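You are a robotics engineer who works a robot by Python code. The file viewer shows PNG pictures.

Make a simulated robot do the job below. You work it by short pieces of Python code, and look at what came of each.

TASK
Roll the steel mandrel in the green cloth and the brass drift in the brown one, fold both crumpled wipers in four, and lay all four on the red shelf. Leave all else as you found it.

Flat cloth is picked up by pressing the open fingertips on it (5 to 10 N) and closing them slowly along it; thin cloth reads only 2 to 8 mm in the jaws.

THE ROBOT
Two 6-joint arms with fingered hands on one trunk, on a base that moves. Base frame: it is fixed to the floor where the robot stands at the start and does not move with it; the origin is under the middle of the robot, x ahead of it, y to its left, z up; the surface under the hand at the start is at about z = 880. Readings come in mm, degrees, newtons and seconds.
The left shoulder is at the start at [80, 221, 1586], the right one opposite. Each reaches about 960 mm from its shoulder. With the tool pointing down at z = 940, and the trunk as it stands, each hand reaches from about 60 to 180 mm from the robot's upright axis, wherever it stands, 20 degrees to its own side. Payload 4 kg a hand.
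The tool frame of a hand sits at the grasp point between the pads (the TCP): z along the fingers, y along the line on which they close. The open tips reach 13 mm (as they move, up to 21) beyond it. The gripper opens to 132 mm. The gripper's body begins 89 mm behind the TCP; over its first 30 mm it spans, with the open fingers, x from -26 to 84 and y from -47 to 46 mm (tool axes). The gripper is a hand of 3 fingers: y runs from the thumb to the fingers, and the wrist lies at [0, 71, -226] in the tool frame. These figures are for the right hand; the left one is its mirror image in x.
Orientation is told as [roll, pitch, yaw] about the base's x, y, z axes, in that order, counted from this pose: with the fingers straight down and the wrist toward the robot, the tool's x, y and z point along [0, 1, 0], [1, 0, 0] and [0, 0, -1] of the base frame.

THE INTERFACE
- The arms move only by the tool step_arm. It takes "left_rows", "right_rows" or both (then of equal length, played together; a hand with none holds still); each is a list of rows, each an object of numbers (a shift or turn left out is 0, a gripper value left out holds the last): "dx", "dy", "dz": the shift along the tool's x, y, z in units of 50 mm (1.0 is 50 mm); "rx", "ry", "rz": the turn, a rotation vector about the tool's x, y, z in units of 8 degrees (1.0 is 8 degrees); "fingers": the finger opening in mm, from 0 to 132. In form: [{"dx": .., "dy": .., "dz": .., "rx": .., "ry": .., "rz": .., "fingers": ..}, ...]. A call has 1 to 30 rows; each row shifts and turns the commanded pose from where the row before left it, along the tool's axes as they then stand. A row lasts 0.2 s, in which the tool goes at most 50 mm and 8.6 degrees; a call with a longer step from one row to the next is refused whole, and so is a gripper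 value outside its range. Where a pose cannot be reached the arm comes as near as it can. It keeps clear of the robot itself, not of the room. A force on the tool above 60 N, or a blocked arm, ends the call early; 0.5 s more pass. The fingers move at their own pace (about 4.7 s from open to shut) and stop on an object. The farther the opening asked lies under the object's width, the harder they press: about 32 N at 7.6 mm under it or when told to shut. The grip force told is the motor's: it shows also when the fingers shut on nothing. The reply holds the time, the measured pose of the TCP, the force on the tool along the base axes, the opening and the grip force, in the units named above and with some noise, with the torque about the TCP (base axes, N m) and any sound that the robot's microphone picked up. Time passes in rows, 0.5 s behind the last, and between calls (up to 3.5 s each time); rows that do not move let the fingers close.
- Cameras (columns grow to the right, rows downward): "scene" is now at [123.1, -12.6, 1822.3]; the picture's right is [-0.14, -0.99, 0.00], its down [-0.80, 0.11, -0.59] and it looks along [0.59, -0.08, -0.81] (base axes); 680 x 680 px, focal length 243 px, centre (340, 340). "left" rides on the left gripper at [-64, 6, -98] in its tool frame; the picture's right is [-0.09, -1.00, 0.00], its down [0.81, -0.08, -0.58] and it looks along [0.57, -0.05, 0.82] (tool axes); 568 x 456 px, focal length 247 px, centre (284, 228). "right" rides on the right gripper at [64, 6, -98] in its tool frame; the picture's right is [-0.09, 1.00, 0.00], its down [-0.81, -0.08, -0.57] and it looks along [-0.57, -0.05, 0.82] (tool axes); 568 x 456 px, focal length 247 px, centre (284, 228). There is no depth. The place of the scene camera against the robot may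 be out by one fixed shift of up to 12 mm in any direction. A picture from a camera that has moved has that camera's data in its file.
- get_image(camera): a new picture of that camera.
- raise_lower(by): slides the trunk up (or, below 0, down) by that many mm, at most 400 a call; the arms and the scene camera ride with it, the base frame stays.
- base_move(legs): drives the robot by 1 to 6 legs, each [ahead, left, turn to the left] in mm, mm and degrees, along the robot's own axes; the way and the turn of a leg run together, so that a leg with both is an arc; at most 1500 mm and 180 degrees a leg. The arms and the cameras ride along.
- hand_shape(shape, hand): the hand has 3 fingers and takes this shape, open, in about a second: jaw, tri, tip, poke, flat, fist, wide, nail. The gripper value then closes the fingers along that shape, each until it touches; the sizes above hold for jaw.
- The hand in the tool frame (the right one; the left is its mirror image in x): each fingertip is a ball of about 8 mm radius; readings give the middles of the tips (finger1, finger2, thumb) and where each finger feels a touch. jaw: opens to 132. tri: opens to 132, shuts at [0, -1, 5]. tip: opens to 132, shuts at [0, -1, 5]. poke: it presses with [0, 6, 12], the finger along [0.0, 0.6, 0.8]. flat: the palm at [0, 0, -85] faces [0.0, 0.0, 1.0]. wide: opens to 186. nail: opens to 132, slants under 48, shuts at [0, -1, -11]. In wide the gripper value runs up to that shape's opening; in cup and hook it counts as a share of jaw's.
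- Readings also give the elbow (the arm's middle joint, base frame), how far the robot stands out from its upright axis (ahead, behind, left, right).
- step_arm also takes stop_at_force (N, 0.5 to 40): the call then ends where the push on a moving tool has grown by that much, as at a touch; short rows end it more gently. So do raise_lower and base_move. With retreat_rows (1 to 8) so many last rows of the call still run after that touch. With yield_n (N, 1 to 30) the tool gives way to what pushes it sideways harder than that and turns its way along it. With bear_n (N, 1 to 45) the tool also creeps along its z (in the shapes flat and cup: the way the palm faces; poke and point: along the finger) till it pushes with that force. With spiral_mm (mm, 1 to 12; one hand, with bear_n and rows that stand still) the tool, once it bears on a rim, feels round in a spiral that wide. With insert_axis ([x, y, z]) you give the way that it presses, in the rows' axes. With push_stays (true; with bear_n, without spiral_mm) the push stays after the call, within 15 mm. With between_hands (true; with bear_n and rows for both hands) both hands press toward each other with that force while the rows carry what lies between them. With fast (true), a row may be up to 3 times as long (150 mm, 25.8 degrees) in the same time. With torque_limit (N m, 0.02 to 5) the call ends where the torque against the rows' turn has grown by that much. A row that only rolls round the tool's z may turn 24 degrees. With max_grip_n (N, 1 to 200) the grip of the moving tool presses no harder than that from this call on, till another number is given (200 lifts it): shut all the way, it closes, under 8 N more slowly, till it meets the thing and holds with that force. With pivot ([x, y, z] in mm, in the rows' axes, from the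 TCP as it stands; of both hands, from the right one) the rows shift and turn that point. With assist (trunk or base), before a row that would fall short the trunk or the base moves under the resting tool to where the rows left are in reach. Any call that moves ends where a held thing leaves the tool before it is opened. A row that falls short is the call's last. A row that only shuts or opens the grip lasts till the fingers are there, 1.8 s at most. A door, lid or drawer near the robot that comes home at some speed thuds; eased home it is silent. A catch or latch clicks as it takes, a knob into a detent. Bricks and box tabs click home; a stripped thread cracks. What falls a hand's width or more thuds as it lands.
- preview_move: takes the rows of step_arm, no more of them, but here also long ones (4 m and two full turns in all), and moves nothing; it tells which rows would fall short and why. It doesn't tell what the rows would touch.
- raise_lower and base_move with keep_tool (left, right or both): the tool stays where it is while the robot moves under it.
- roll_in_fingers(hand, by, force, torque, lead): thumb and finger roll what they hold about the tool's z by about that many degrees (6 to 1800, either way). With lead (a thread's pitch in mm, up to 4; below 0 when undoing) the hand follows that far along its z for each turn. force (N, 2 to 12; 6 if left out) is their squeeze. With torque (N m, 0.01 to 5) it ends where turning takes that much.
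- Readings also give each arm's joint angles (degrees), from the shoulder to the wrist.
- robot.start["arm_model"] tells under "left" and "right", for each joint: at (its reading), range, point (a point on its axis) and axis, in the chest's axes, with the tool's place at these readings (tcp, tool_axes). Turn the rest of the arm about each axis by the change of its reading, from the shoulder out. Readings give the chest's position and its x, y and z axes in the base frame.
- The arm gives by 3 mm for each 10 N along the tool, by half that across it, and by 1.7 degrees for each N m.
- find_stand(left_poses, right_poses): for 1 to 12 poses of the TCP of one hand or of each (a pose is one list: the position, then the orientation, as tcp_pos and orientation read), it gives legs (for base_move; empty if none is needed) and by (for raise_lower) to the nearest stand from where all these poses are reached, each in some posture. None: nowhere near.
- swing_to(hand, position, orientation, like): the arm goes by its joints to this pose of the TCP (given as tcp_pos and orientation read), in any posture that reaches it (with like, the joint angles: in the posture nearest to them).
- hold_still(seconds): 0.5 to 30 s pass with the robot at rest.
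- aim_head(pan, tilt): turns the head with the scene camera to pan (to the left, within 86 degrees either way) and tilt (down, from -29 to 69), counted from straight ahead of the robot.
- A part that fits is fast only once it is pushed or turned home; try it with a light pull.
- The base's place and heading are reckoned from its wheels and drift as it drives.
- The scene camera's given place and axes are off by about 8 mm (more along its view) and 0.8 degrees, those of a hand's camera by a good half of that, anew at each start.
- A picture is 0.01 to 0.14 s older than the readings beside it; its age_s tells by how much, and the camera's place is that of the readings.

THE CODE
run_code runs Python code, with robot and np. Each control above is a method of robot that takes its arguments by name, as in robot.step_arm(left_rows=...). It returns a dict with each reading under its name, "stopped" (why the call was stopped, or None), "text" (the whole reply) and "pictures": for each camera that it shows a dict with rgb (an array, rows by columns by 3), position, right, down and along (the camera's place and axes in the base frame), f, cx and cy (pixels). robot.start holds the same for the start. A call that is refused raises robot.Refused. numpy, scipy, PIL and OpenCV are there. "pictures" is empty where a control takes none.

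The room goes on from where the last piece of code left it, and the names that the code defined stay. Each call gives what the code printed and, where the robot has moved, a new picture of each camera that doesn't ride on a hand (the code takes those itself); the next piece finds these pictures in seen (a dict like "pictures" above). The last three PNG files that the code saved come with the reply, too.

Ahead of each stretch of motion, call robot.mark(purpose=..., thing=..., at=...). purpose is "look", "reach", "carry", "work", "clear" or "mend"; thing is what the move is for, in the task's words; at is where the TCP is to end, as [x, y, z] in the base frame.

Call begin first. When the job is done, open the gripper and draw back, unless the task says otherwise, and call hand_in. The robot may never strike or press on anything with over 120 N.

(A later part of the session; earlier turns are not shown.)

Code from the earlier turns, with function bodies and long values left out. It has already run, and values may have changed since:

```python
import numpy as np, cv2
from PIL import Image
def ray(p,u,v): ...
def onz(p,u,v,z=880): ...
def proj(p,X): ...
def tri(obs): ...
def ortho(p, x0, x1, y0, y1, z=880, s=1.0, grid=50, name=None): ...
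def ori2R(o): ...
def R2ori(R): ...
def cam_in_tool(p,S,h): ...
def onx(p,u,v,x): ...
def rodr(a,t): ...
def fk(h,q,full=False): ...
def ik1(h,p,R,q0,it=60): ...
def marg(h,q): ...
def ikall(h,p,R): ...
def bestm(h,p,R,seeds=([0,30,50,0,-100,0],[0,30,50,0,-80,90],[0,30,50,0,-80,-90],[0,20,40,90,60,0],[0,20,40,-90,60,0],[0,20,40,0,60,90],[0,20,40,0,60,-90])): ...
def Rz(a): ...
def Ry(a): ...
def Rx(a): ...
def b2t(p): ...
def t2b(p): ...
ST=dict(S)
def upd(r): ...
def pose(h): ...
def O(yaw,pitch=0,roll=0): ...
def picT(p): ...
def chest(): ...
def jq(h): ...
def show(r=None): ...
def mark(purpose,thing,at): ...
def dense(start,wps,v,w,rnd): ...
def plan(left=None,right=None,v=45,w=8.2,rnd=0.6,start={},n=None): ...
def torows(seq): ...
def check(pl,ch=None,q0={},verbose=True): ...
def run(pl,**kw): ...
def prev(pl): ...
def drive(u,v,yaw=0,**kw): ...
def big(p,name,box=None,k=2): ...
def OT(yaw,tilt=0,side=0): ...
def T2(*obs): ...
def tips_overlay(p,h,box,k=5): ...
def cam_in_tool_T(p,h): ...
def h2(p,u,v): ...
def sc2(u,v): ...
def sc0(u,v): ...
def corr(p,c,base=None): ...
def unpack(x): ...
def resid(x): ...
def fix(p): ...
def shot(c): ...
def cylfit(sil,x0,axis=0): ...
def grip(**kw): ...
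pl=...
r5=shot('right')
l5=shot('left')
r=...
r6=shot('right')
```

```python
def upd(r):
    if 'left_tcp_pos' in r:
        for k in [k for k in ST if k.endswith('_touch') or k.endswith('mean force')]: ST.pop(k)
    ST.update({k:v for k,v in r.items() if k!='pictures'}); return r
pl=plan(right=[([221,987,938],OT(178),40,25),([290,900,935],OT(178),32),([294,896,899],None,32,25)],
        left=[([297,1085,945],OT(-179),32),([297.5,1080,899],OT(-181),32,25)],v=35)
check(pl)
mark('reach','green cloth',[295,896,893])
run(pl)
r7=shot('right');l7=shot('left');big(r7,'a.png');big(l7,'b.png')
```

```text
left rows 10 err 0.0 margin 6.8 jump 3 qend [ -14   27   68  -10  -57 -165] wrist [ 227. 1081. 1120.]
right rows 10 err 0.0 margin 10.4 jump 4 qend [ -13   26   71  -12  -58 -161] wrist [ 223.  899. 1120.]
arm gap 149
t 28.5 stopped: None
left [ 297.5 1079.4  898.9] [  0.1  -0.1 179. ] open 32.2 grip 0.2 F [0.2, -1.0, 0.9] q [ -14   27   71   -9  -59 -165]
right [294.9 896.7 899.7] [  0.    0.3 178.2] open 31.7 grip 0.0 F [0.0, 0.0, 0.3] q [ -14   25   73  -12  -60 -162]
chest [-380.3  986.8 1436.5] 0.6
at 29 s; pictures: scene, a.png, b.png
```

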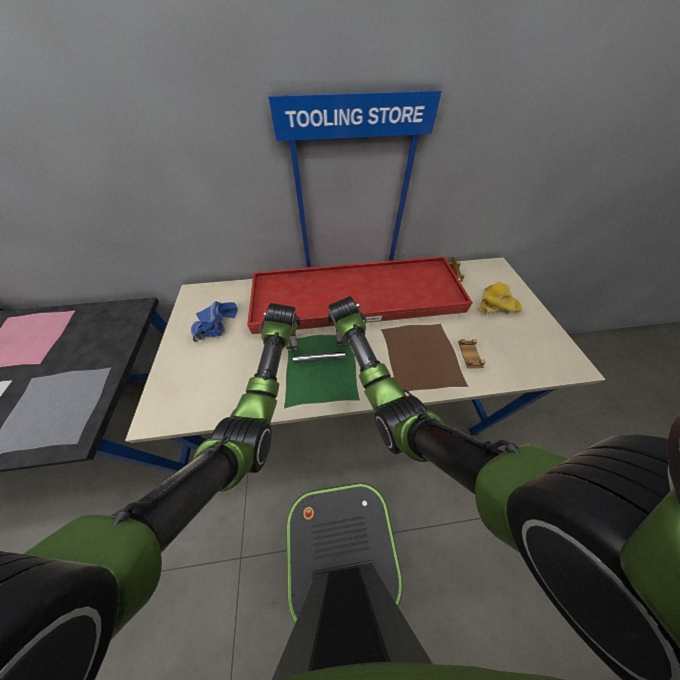

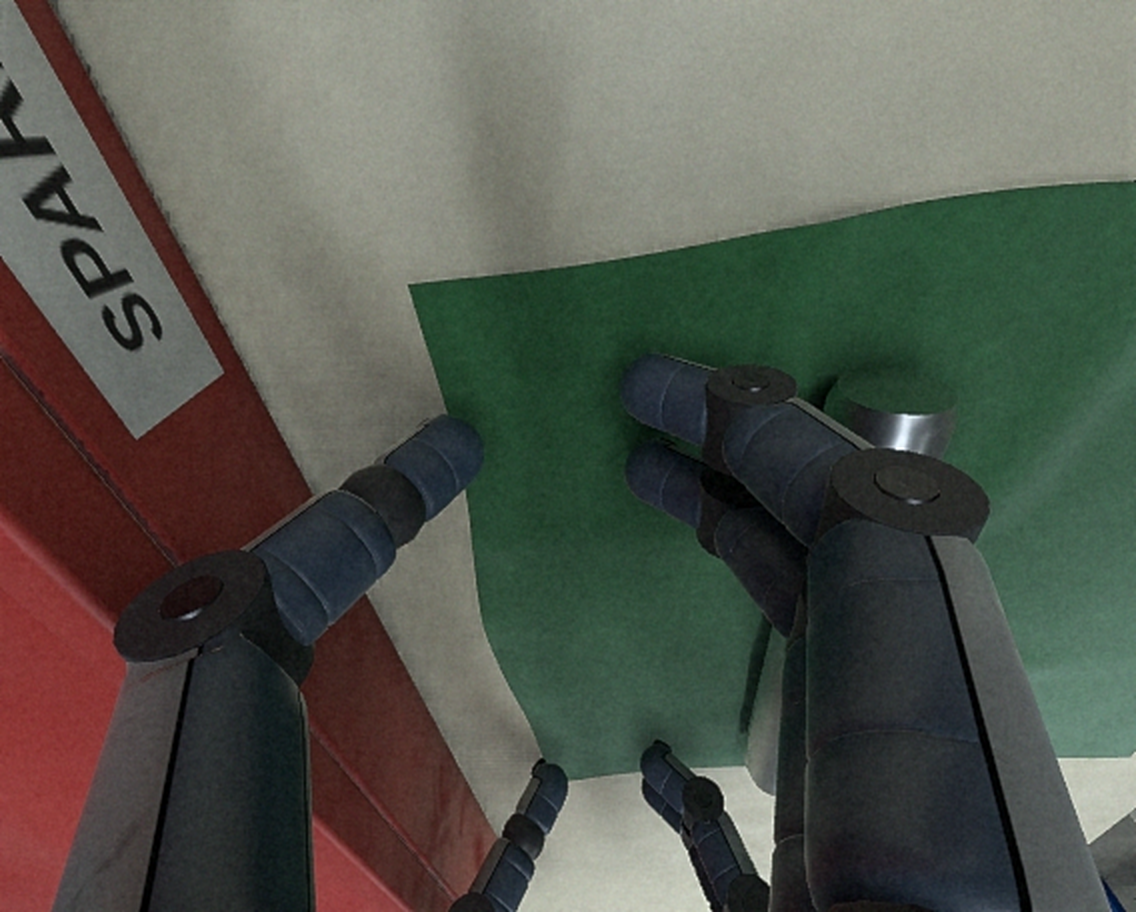

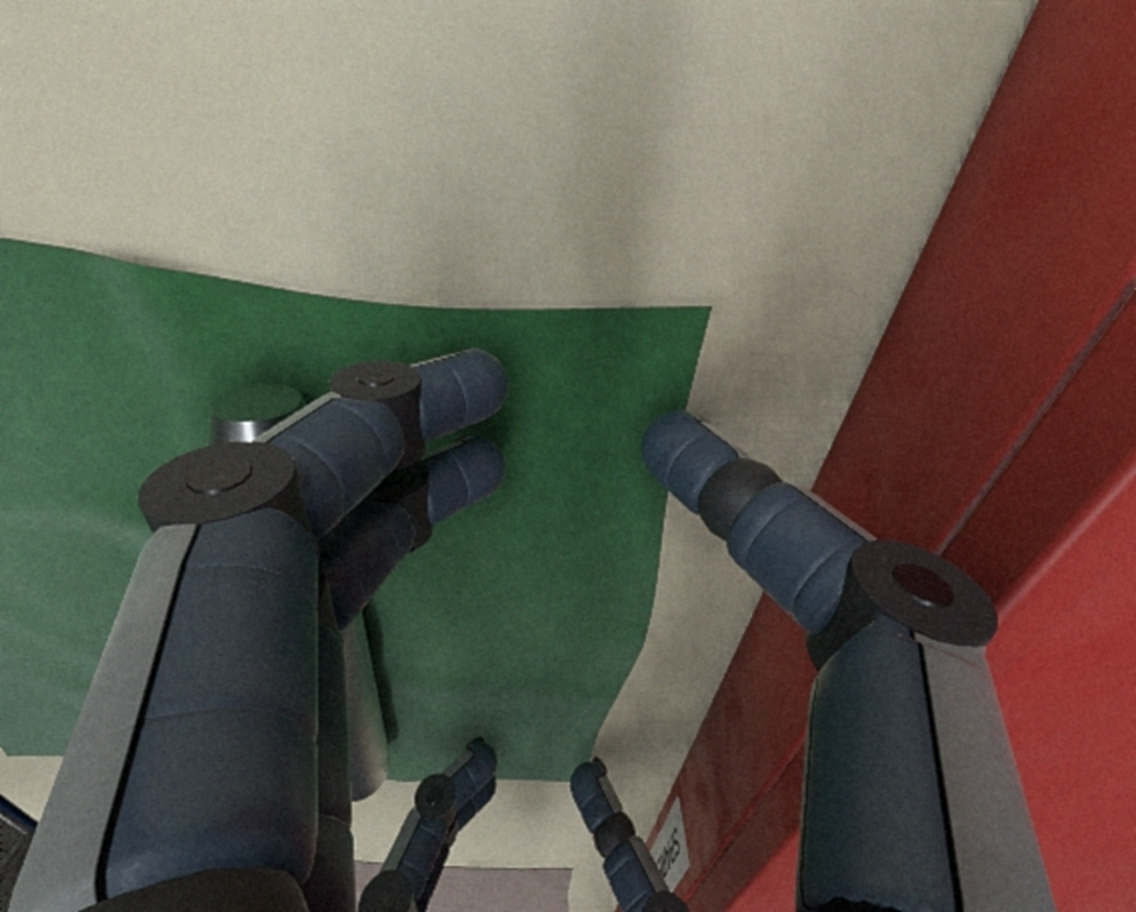

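```python
def pinch(hands,op,f=7,keep='fingers',pre=3,step=4,end=0,**kw):
    # press, then close while the hand follows so that one side's tips stay where they are
    s={'fingers':1,'thumb':-1,'mid':0}
    n=int(np.ceil(op/step));rows={}
    for h in hands:
        k=keep[h] if isinstance(keep,dict) else keep
        rows[h+'_rows']=[{'dz':pre/100}]*2+[{}]*4+[{'dy':s[k]*op/n/2/50,'fingers':round(op*(1-(i+1)/n)+end*(i+1)/n,1)} for i in range(n)]+[{}]*3
    r=robot.step_arm(**rows,bear_n=f,**kw);show(r)
    for h in hands: print(h,'tips',ST[h+'_fingertips'],'touch',ST.get(h+'_touch'))
    return r
mark('work','green cloth',[279,896,893])
r=pinch(['left','right'],32)
r8=shot('right');l8=shot('left');big(r8,'a.png');big(l8,'b.png')
```

```text
t 32.2 stopped: None
left [ 282.7 1079.9  890.6] [  0.    0.3 179. ] open 5.5 grip 31.8 F [0.9, -0.7, 7.4] q [ -14   24   73  -10  -58 -165]
right [280.1 896.6 889.8] [  0.1   0.7 178.2] open 4.7 grip 31.7 F [1.0, -0.8, 8.2] q [ -14   23   75  -12  -59 -161]
chest [-382.3  986.8 1436.6] 0.6
left tips [[-12.5, 4.4, 0.6], [12.7, 1.2, 0.9], [-0.9, -1.2, -2.0]] touch None
right tips [[11.7, 1.2, 0.9], [-12.3, 1.0, 1.9], [0.0, 0.5, -2.8]] touch None
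at 32 s; pictures: scene, a.png, b.png
```

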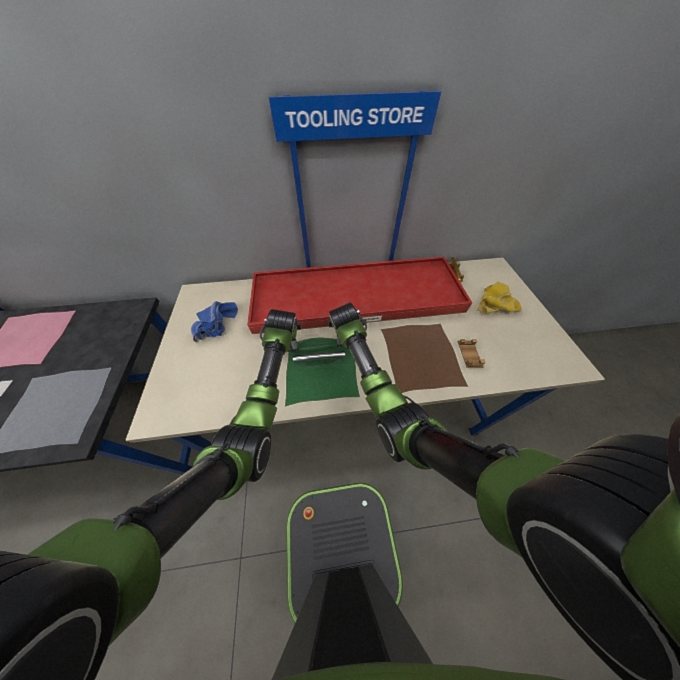

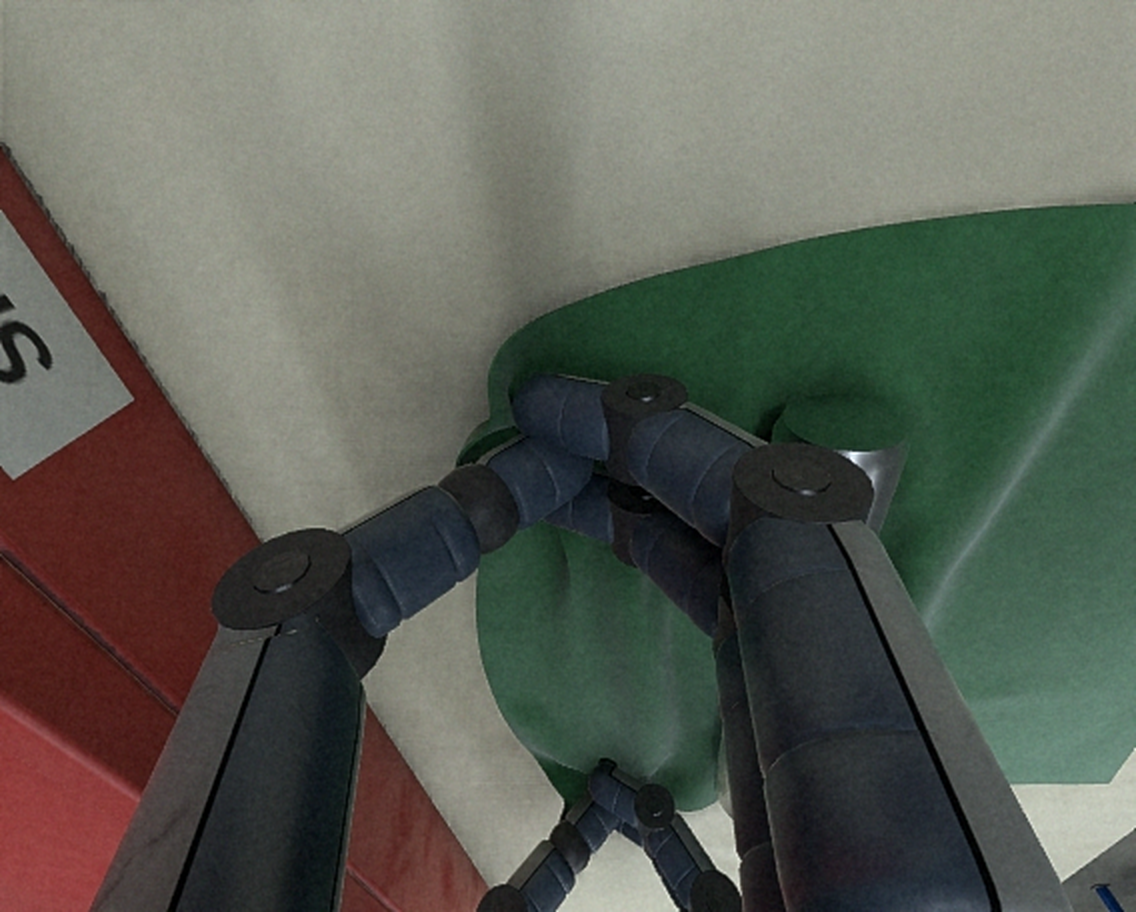

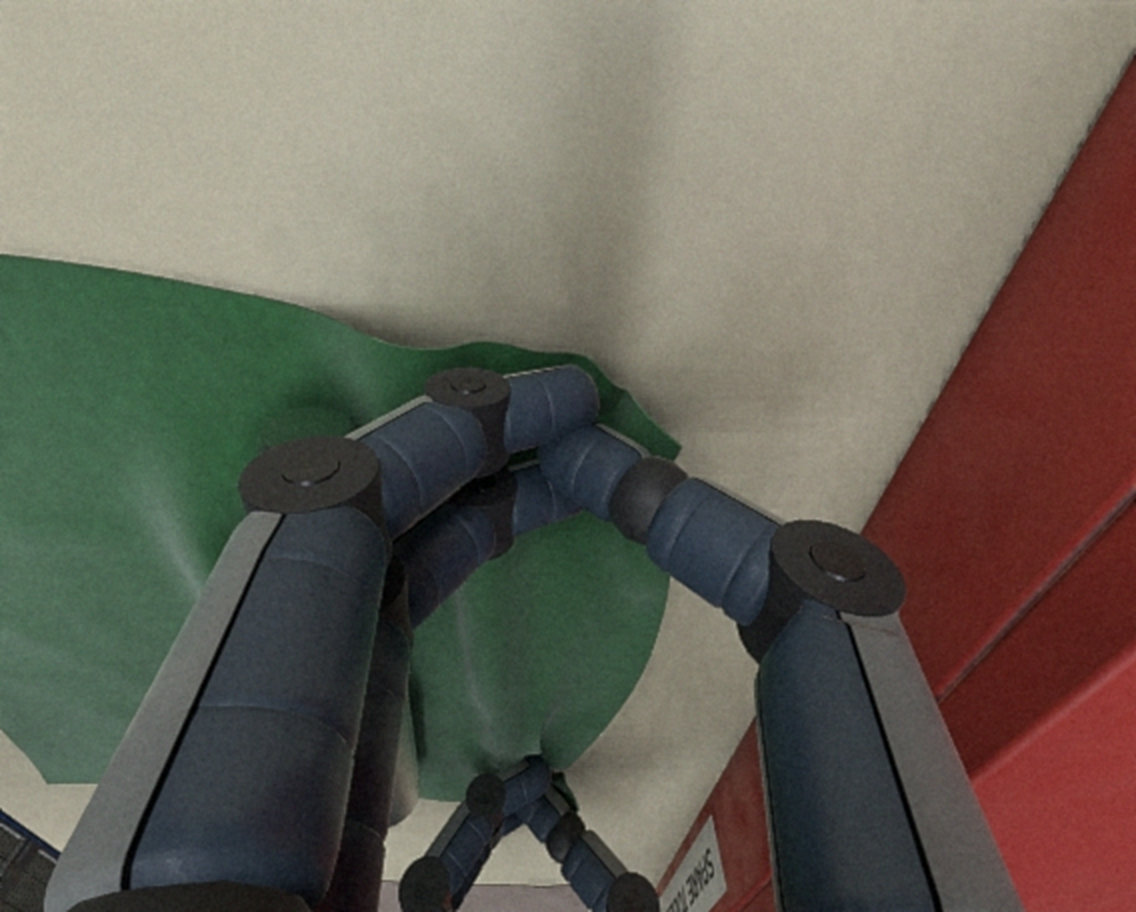

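```python
s3=shot('scene')
def side(ims,name):
    W=Image.new('RGB',(sum(i.width for i in ims),max(i.height for i in ims)));x=0
    for i in ims: W.paste(i,(x,0));x+=i.width
    W.save(name)
def orth(p,u0,u1,v0,v1,z=880,s=2,grid=50):
    ortho(p,u0,u1,v0,v1,z,s,grid,name='_t.png');im=Image.open('_t.png').copy();import os;os.remove('_t.png');return im
def crop(p,box,k,gain=1):
    im=Image.fromarray(np.clip(p['rgb']*float(gain),0,255).astype(np.uint8)).crop(box);return im.resize((int(im.width*k),int(im.height*k)),Image.LANCZOS)
side([orth(p,0,380,830,1150) for p in(s3,l8,r8)],'a.png')
side([crop(r8,(200,140,360,300),5,1.8),crop(l8,(200,140,360,300),5,1.8)],'b.png')
side([crop(r8,(230,340,390,456),5,1.6),crop(l8,(190,340,350,456),5,1.6)],'c.png')
```

```text
at 32 s; pictures: a.png, b.png, c.png
```

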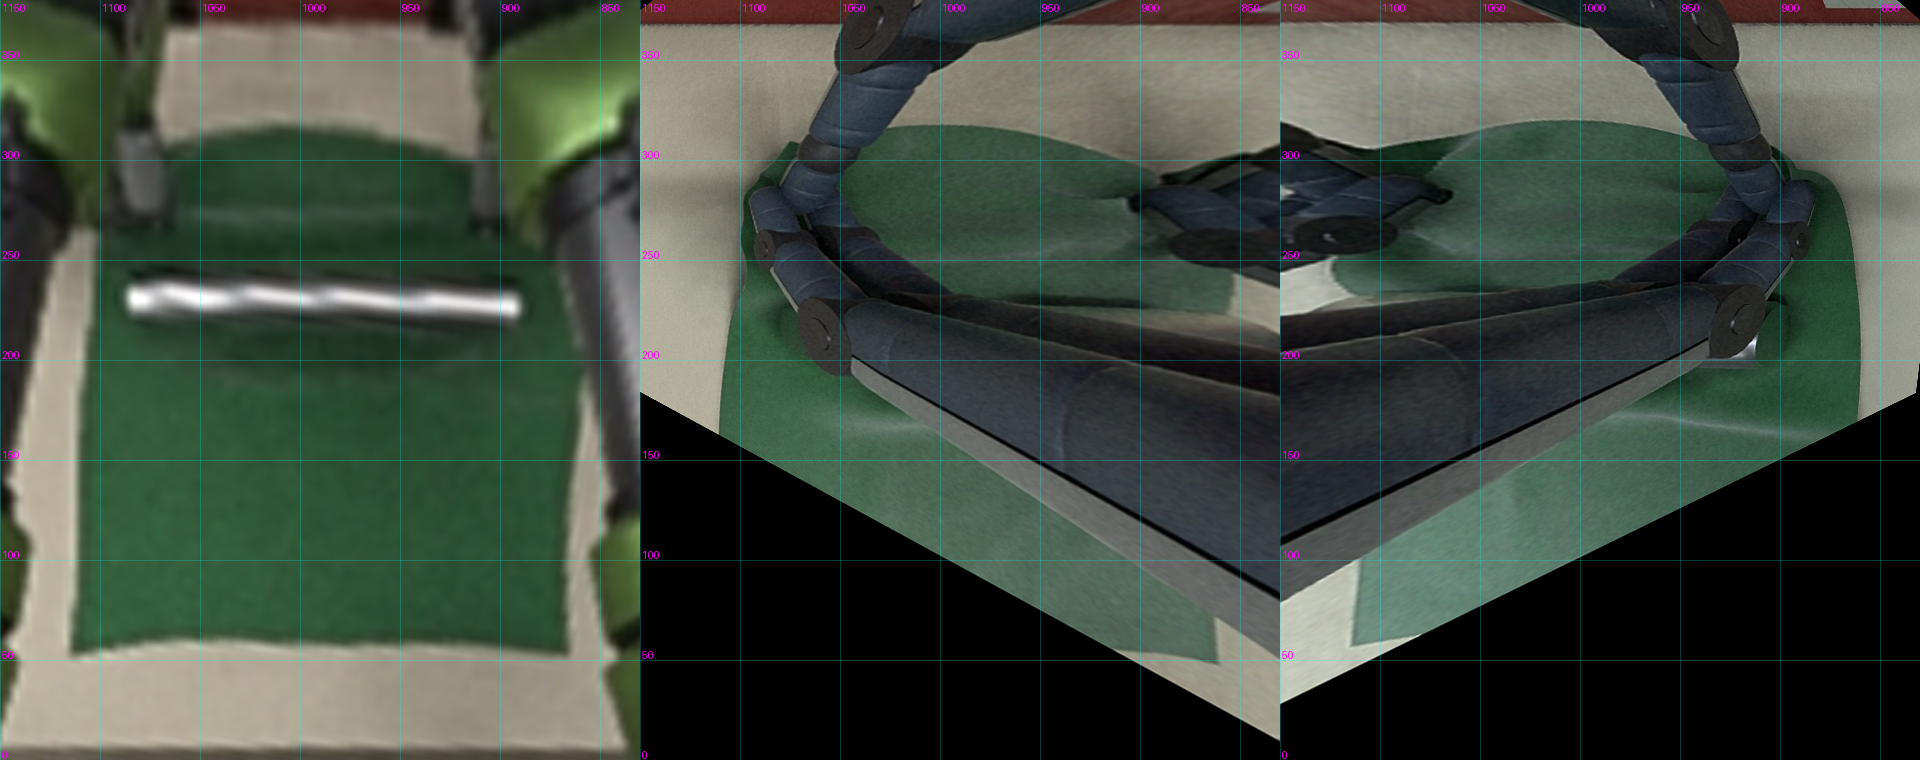

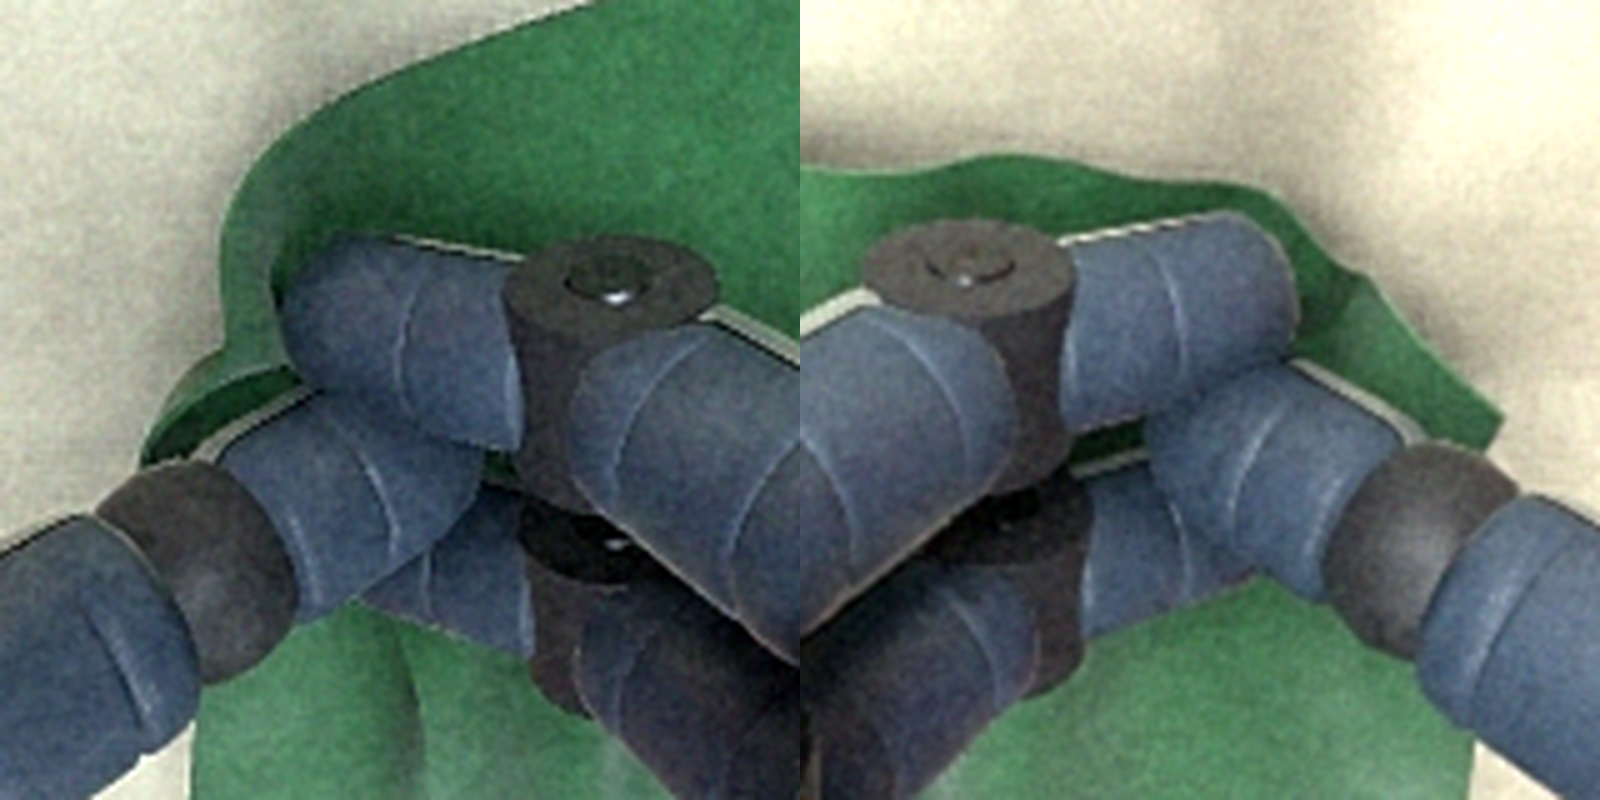

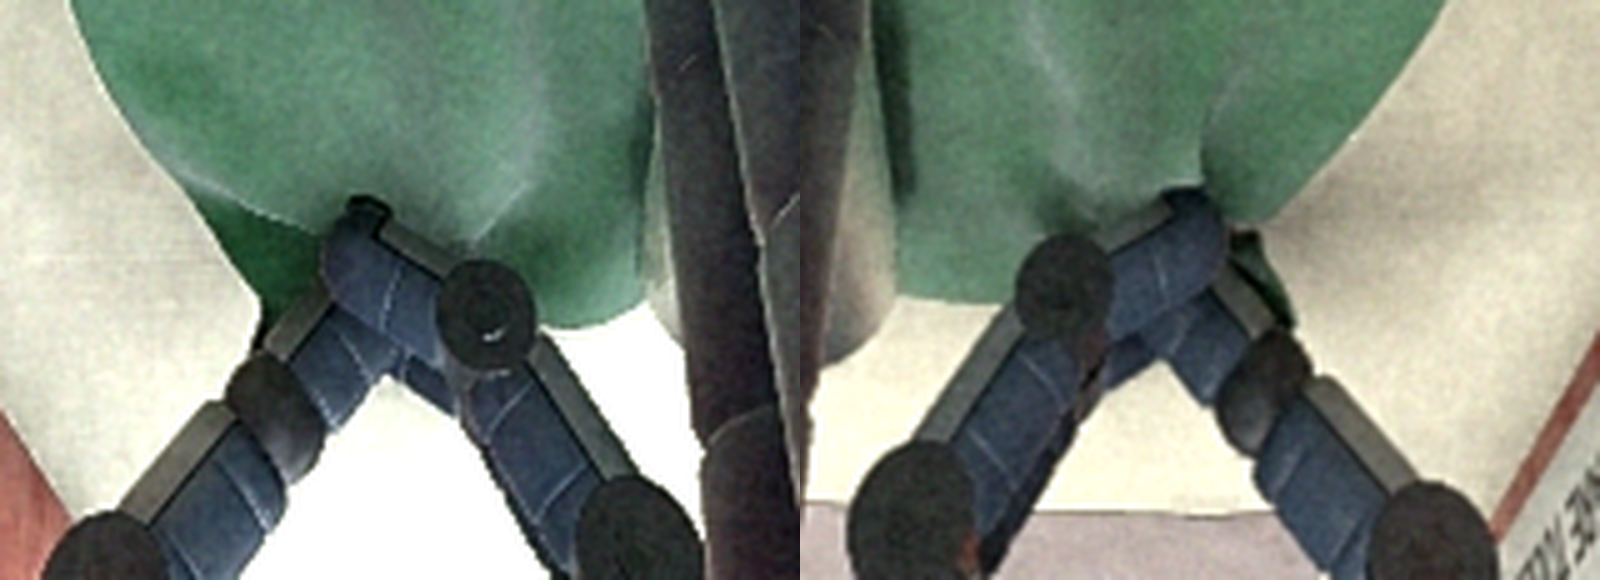

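```python
pl=plan(right=[([277,896.5,910],OT(178,3)),([255,896,932],OT(178,10))],
        left=[([279,1080,910],OT(179,3)),([258,1080.5,932],OT(179,10))],v=12,rnd=.8)
check(pl)
mark('work','green cloth',[185,896,905])
run(pl)
r9=shot('right');l9=shot('left');big(r9,'a.png');big(l9,'b.png')
```

```text
left rows 9 err 0.0 margin 7.2 jump 4 qend [ -16   15   89  -13  -57 -163] wrist [ 149. 1082. 1137.]
right rows 9 err 0.0 margin 11.3 jump 4 qend [ -16   14   91  -16  -58 -159] wrist [ 146.  899. 1137.]
arm gap 182
t 34.3 stopped: None
left [ 257.9 1080.7  927.7] [ -0.1   9.7 179. ] open 0.8 grip 31.7 F [0.0, -1.0, 0.8] q [ -16   15   91  -13  -58 -163]
right [254.7 896.1 927.3] [ -0.2   9.4 178.2] open 3.6 grip 31.9 F [0.1, 0.3, 0.2] q [ -16   14   92  -16  -59 -160]
chest [-381.1  986.8 1436.5] 0.6
at 34 s; pictures: scene, a.png, b.png
```

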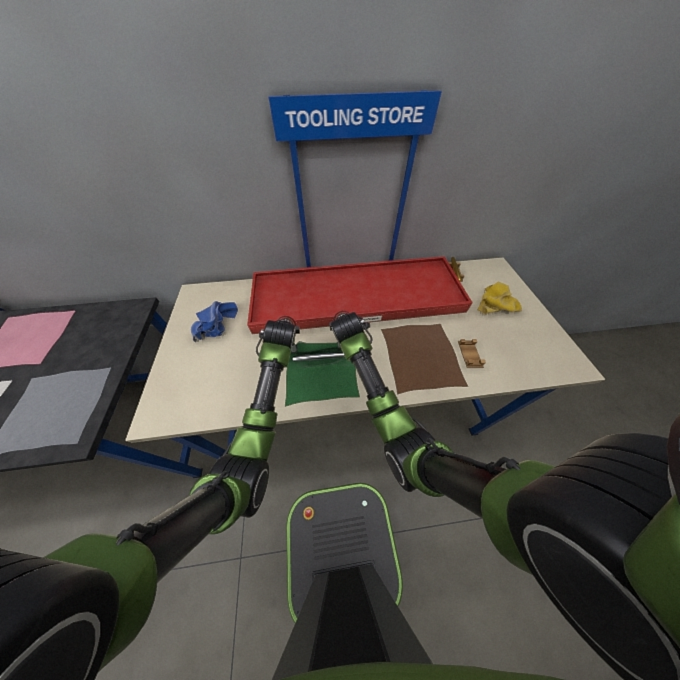

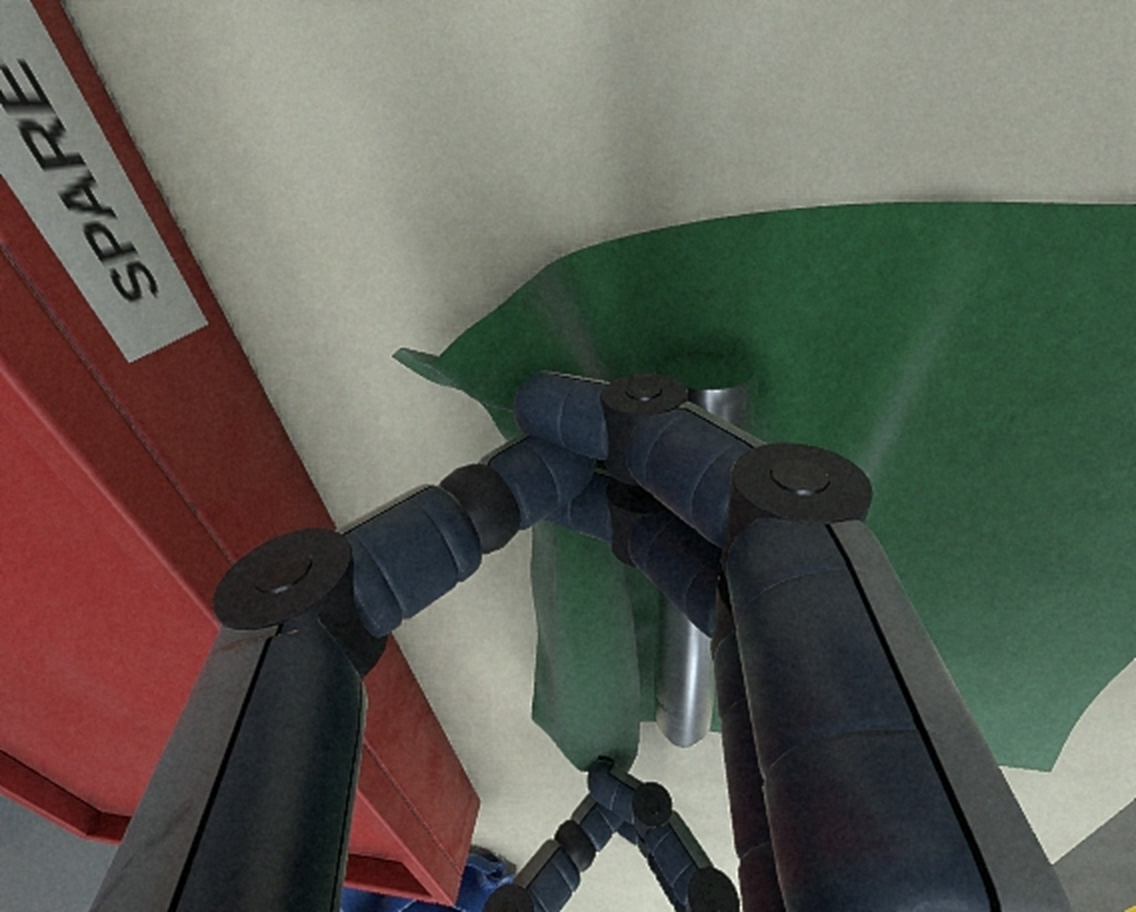

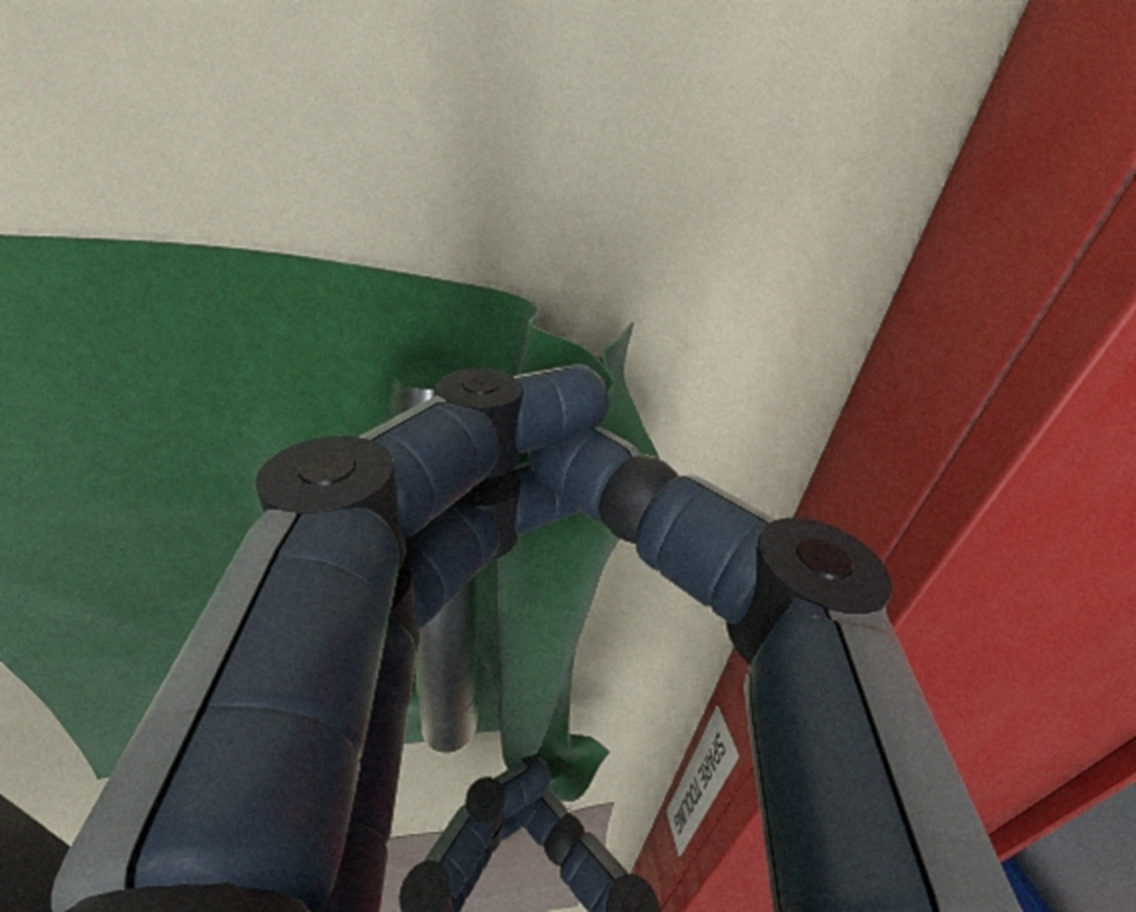

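```python
pl=plan(right=[([232,896,940],OT(178,18)),([206,896.5,938],OT(178,26)),([186,897,924],OT(178,33)),([177,897,906],OT(178,38))],
        left=[([235,1081,940],OT(179,18)),([210,1081.5,938],OT(179,26)),([190,1082,924],OT(179,33)),([181,1082,906],OT(179,38))],v=13,rnd=.7)
check(pl)
run(pl)
r10=shot('right');l10=shot('left');big(r10,'a.png');big(l10,'b.png')
```

```text
left rows 11 err 0.0 margin 8.8 jump 9 qend [ -24   -9  101  -57  -26 -122] wrist [ -14. 1083. 1035.]
right rows 11 err 0.0 margin 12.8 jump 9 qend [ -24  -10  102  -61  -30 -115] wrist [ -18.  900. 1035.]
arm gap 183
t 37.3 stopped: None
left [ 180.3 1082.3  906.4] [ -0.6  38.1 178.6] open 0.0 grip 32.1 F [0.0, -1.3, 2.3] q [ -24  -10  103  -56  -27 -123]
right [176.3 897.6 906.5] [ -1.6  37.9 177.2] open 3.6 grip 32.6 F [-0.1, -0.9, 0.6] q [ -25  -10  104  -60  -31 -116]
chest [-382.9  986.9 1436.5] 0.6
at 37 s; pictures: scene, a.png, b.png
```

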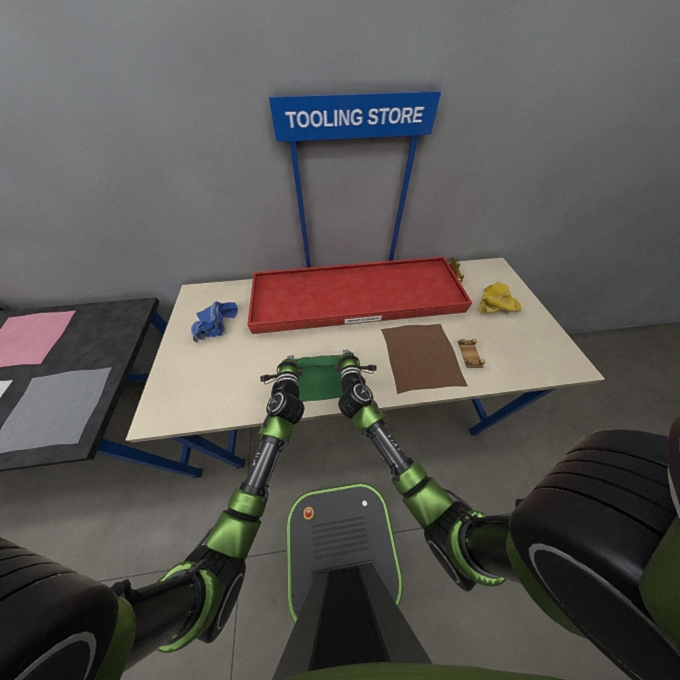

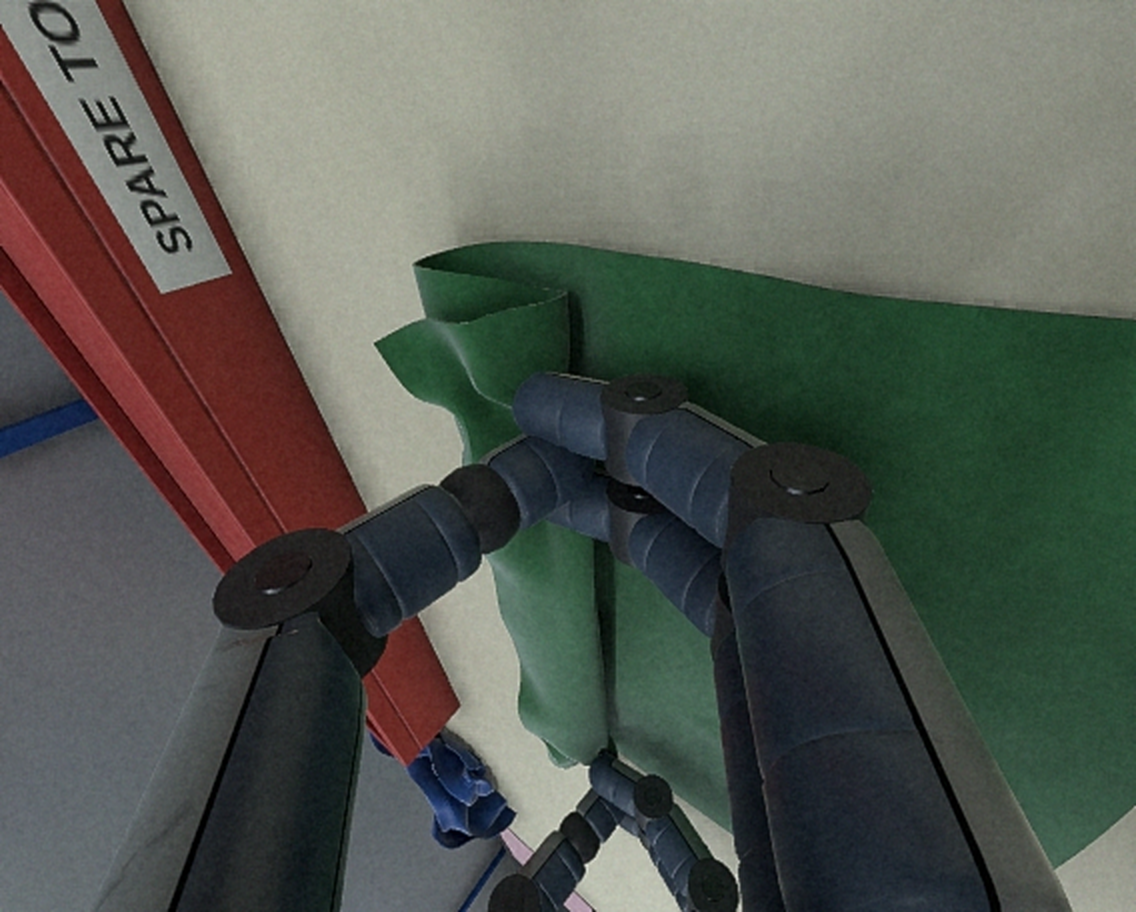

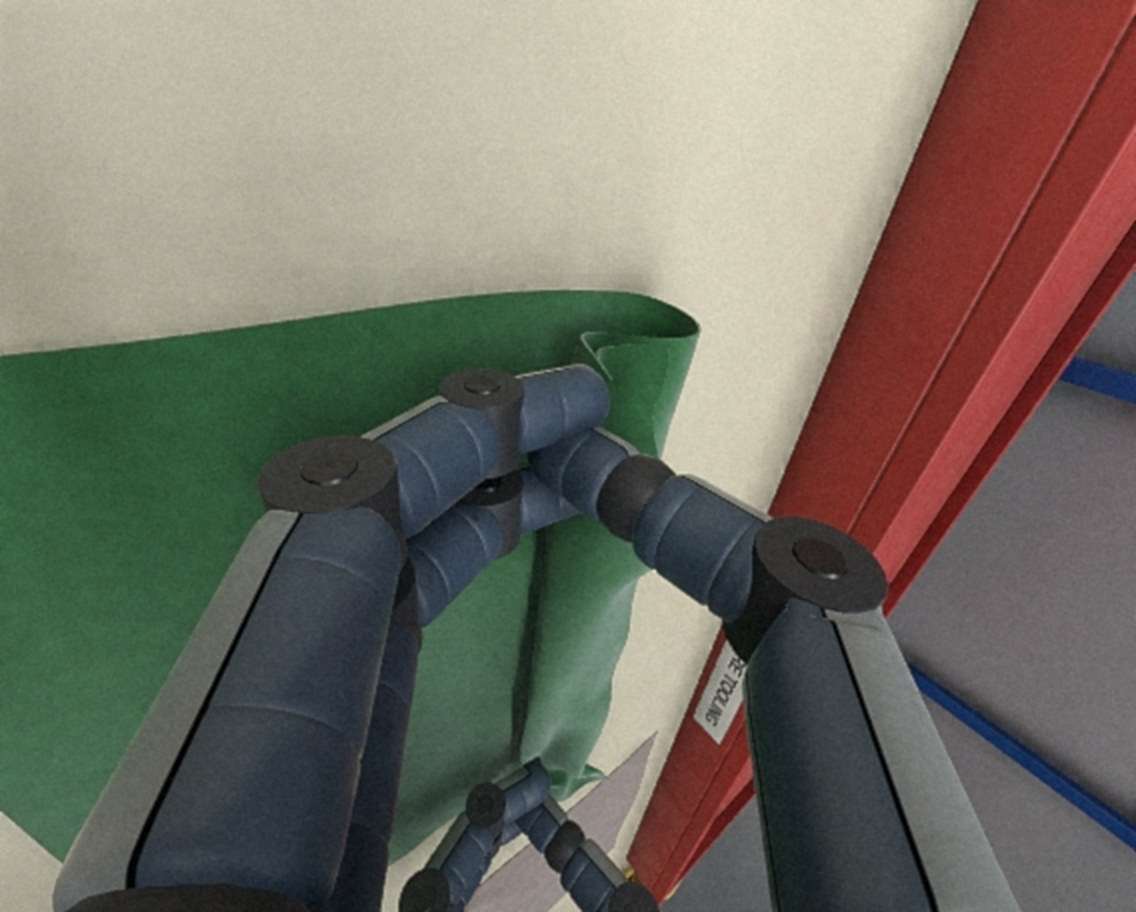

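```python
s4=shot('scene')
side([orth(p,0,330,830,1150,z=895) for p in(s4,l10,r10)],'a.png')
side([crop(r10,(170,100,350,400),3.5,1.6),crop(l10,(220,120,400,420),3.5,1.4)],'b.png')
print(ST['left_fingertips'],ST['right_fingertips'])
```

```text
[[-11.3, 0.3, 2.4], [12.7, 0.3, 2.6], [-0.2, 2.0, -2.1]] [[11.7, 1.2, 0.9], [-12.3, 1.0, 1.9], [-0.3, 0.7, -2.2]]
at 37 s; pictures: a.png, b.png
```

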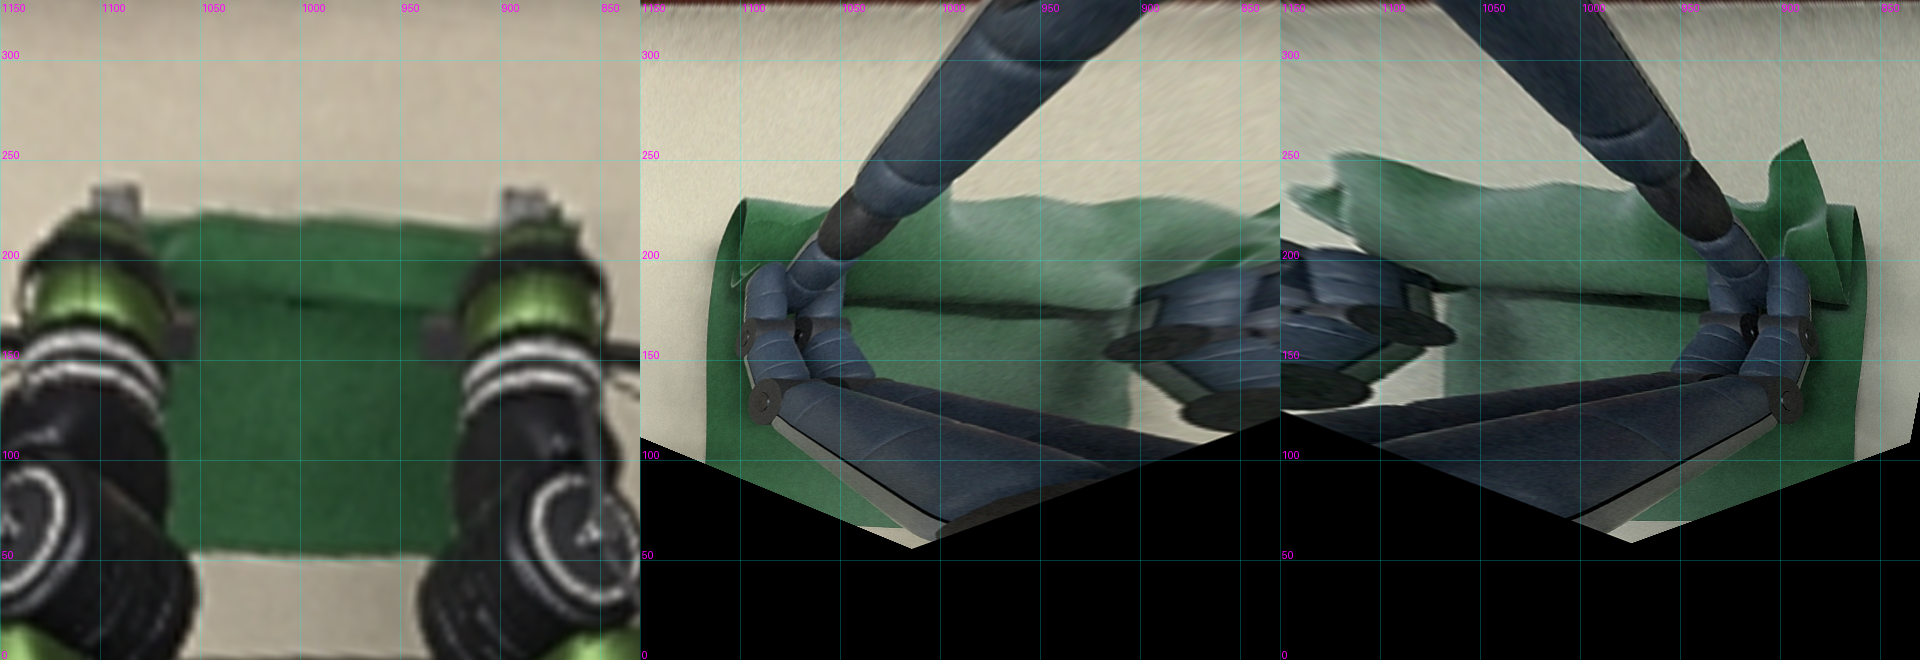

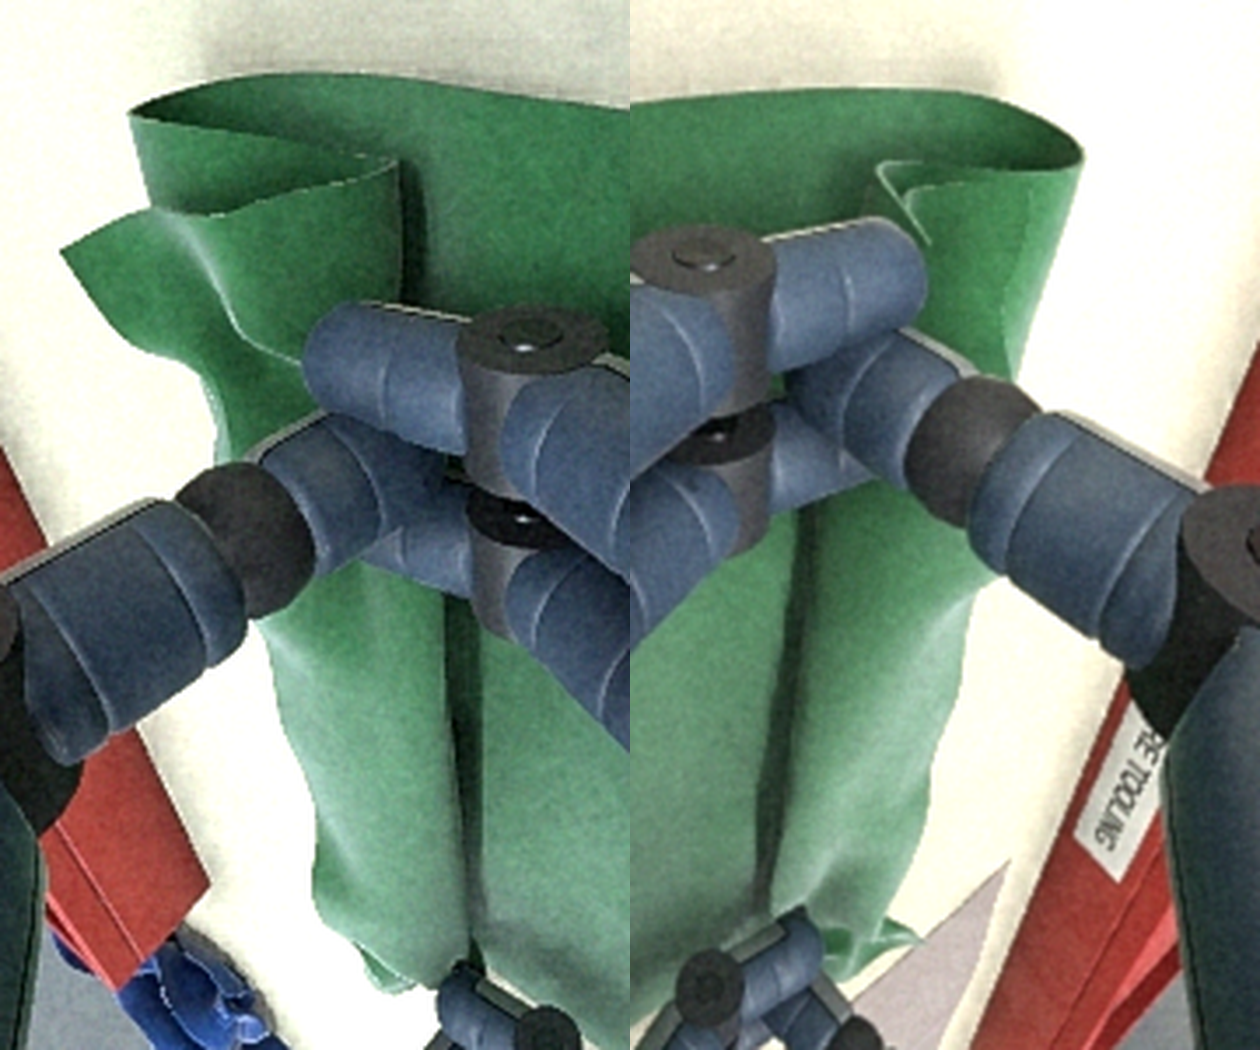

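```python
mark('clear','green cloth',[165,905,950])
r=robot.step_arm(left_rows=[{'fingers':6},{'fingers':11},{'fingers':16,'dy':-.03},{'fingers':20,'dy':-.03},{'dz':-.06}],right_rows=[{'fingers':6},{'fingers':11},{'fingers':16,'dy':-.03},{'fingers':20,'dy':-.03},{'dz':-.06}]);upd(r)
pl=plan(right=[([160,900,922],OT(178,40),20,10),([165,912,952],OT(178,48),14)],
        left=[([164,1079,922],OT(179,40),20,10),([169,1064,952],OT(178.5,48),14)],v=18,rnd=.6)
check(pl)
run(pl)
r11=shot('right');l11=shot('left');big(r11,'a.png');big(l11,'b.png')
```

```text
left rows 7 err 0.0 margin 41.3 jump 8 qend [ -29  -12  106  -79  -28 -103] wrist [ -46. 1066. 1046.]
right rows 7 err 0.0 margin 40.6 jump 8 qend [-29 -13 106 -81 -32 -98] wrist [ -50.  915. 1045.]
arm gap 151
t 41.3 stopped: None
left [ 169.5 1063.4  951.4] [ -2.2  47.8 177.2] open 14.6 grip 0.1 F [-0.2, -1.1, 1.9] q [ -29  -13  107  -77  -28 -105]
right [164.8 911.3 951.8] [ -2.4  48.  177.1] open 15.9 grip 0.2 F [-0.1, -1.3, 0.2] q [ -30  -14  108  -80  -32 -100]
chest [-383.3  986.8 1436.5] 0.6
at 41 s; pictures: scene, a.png, b.png
```

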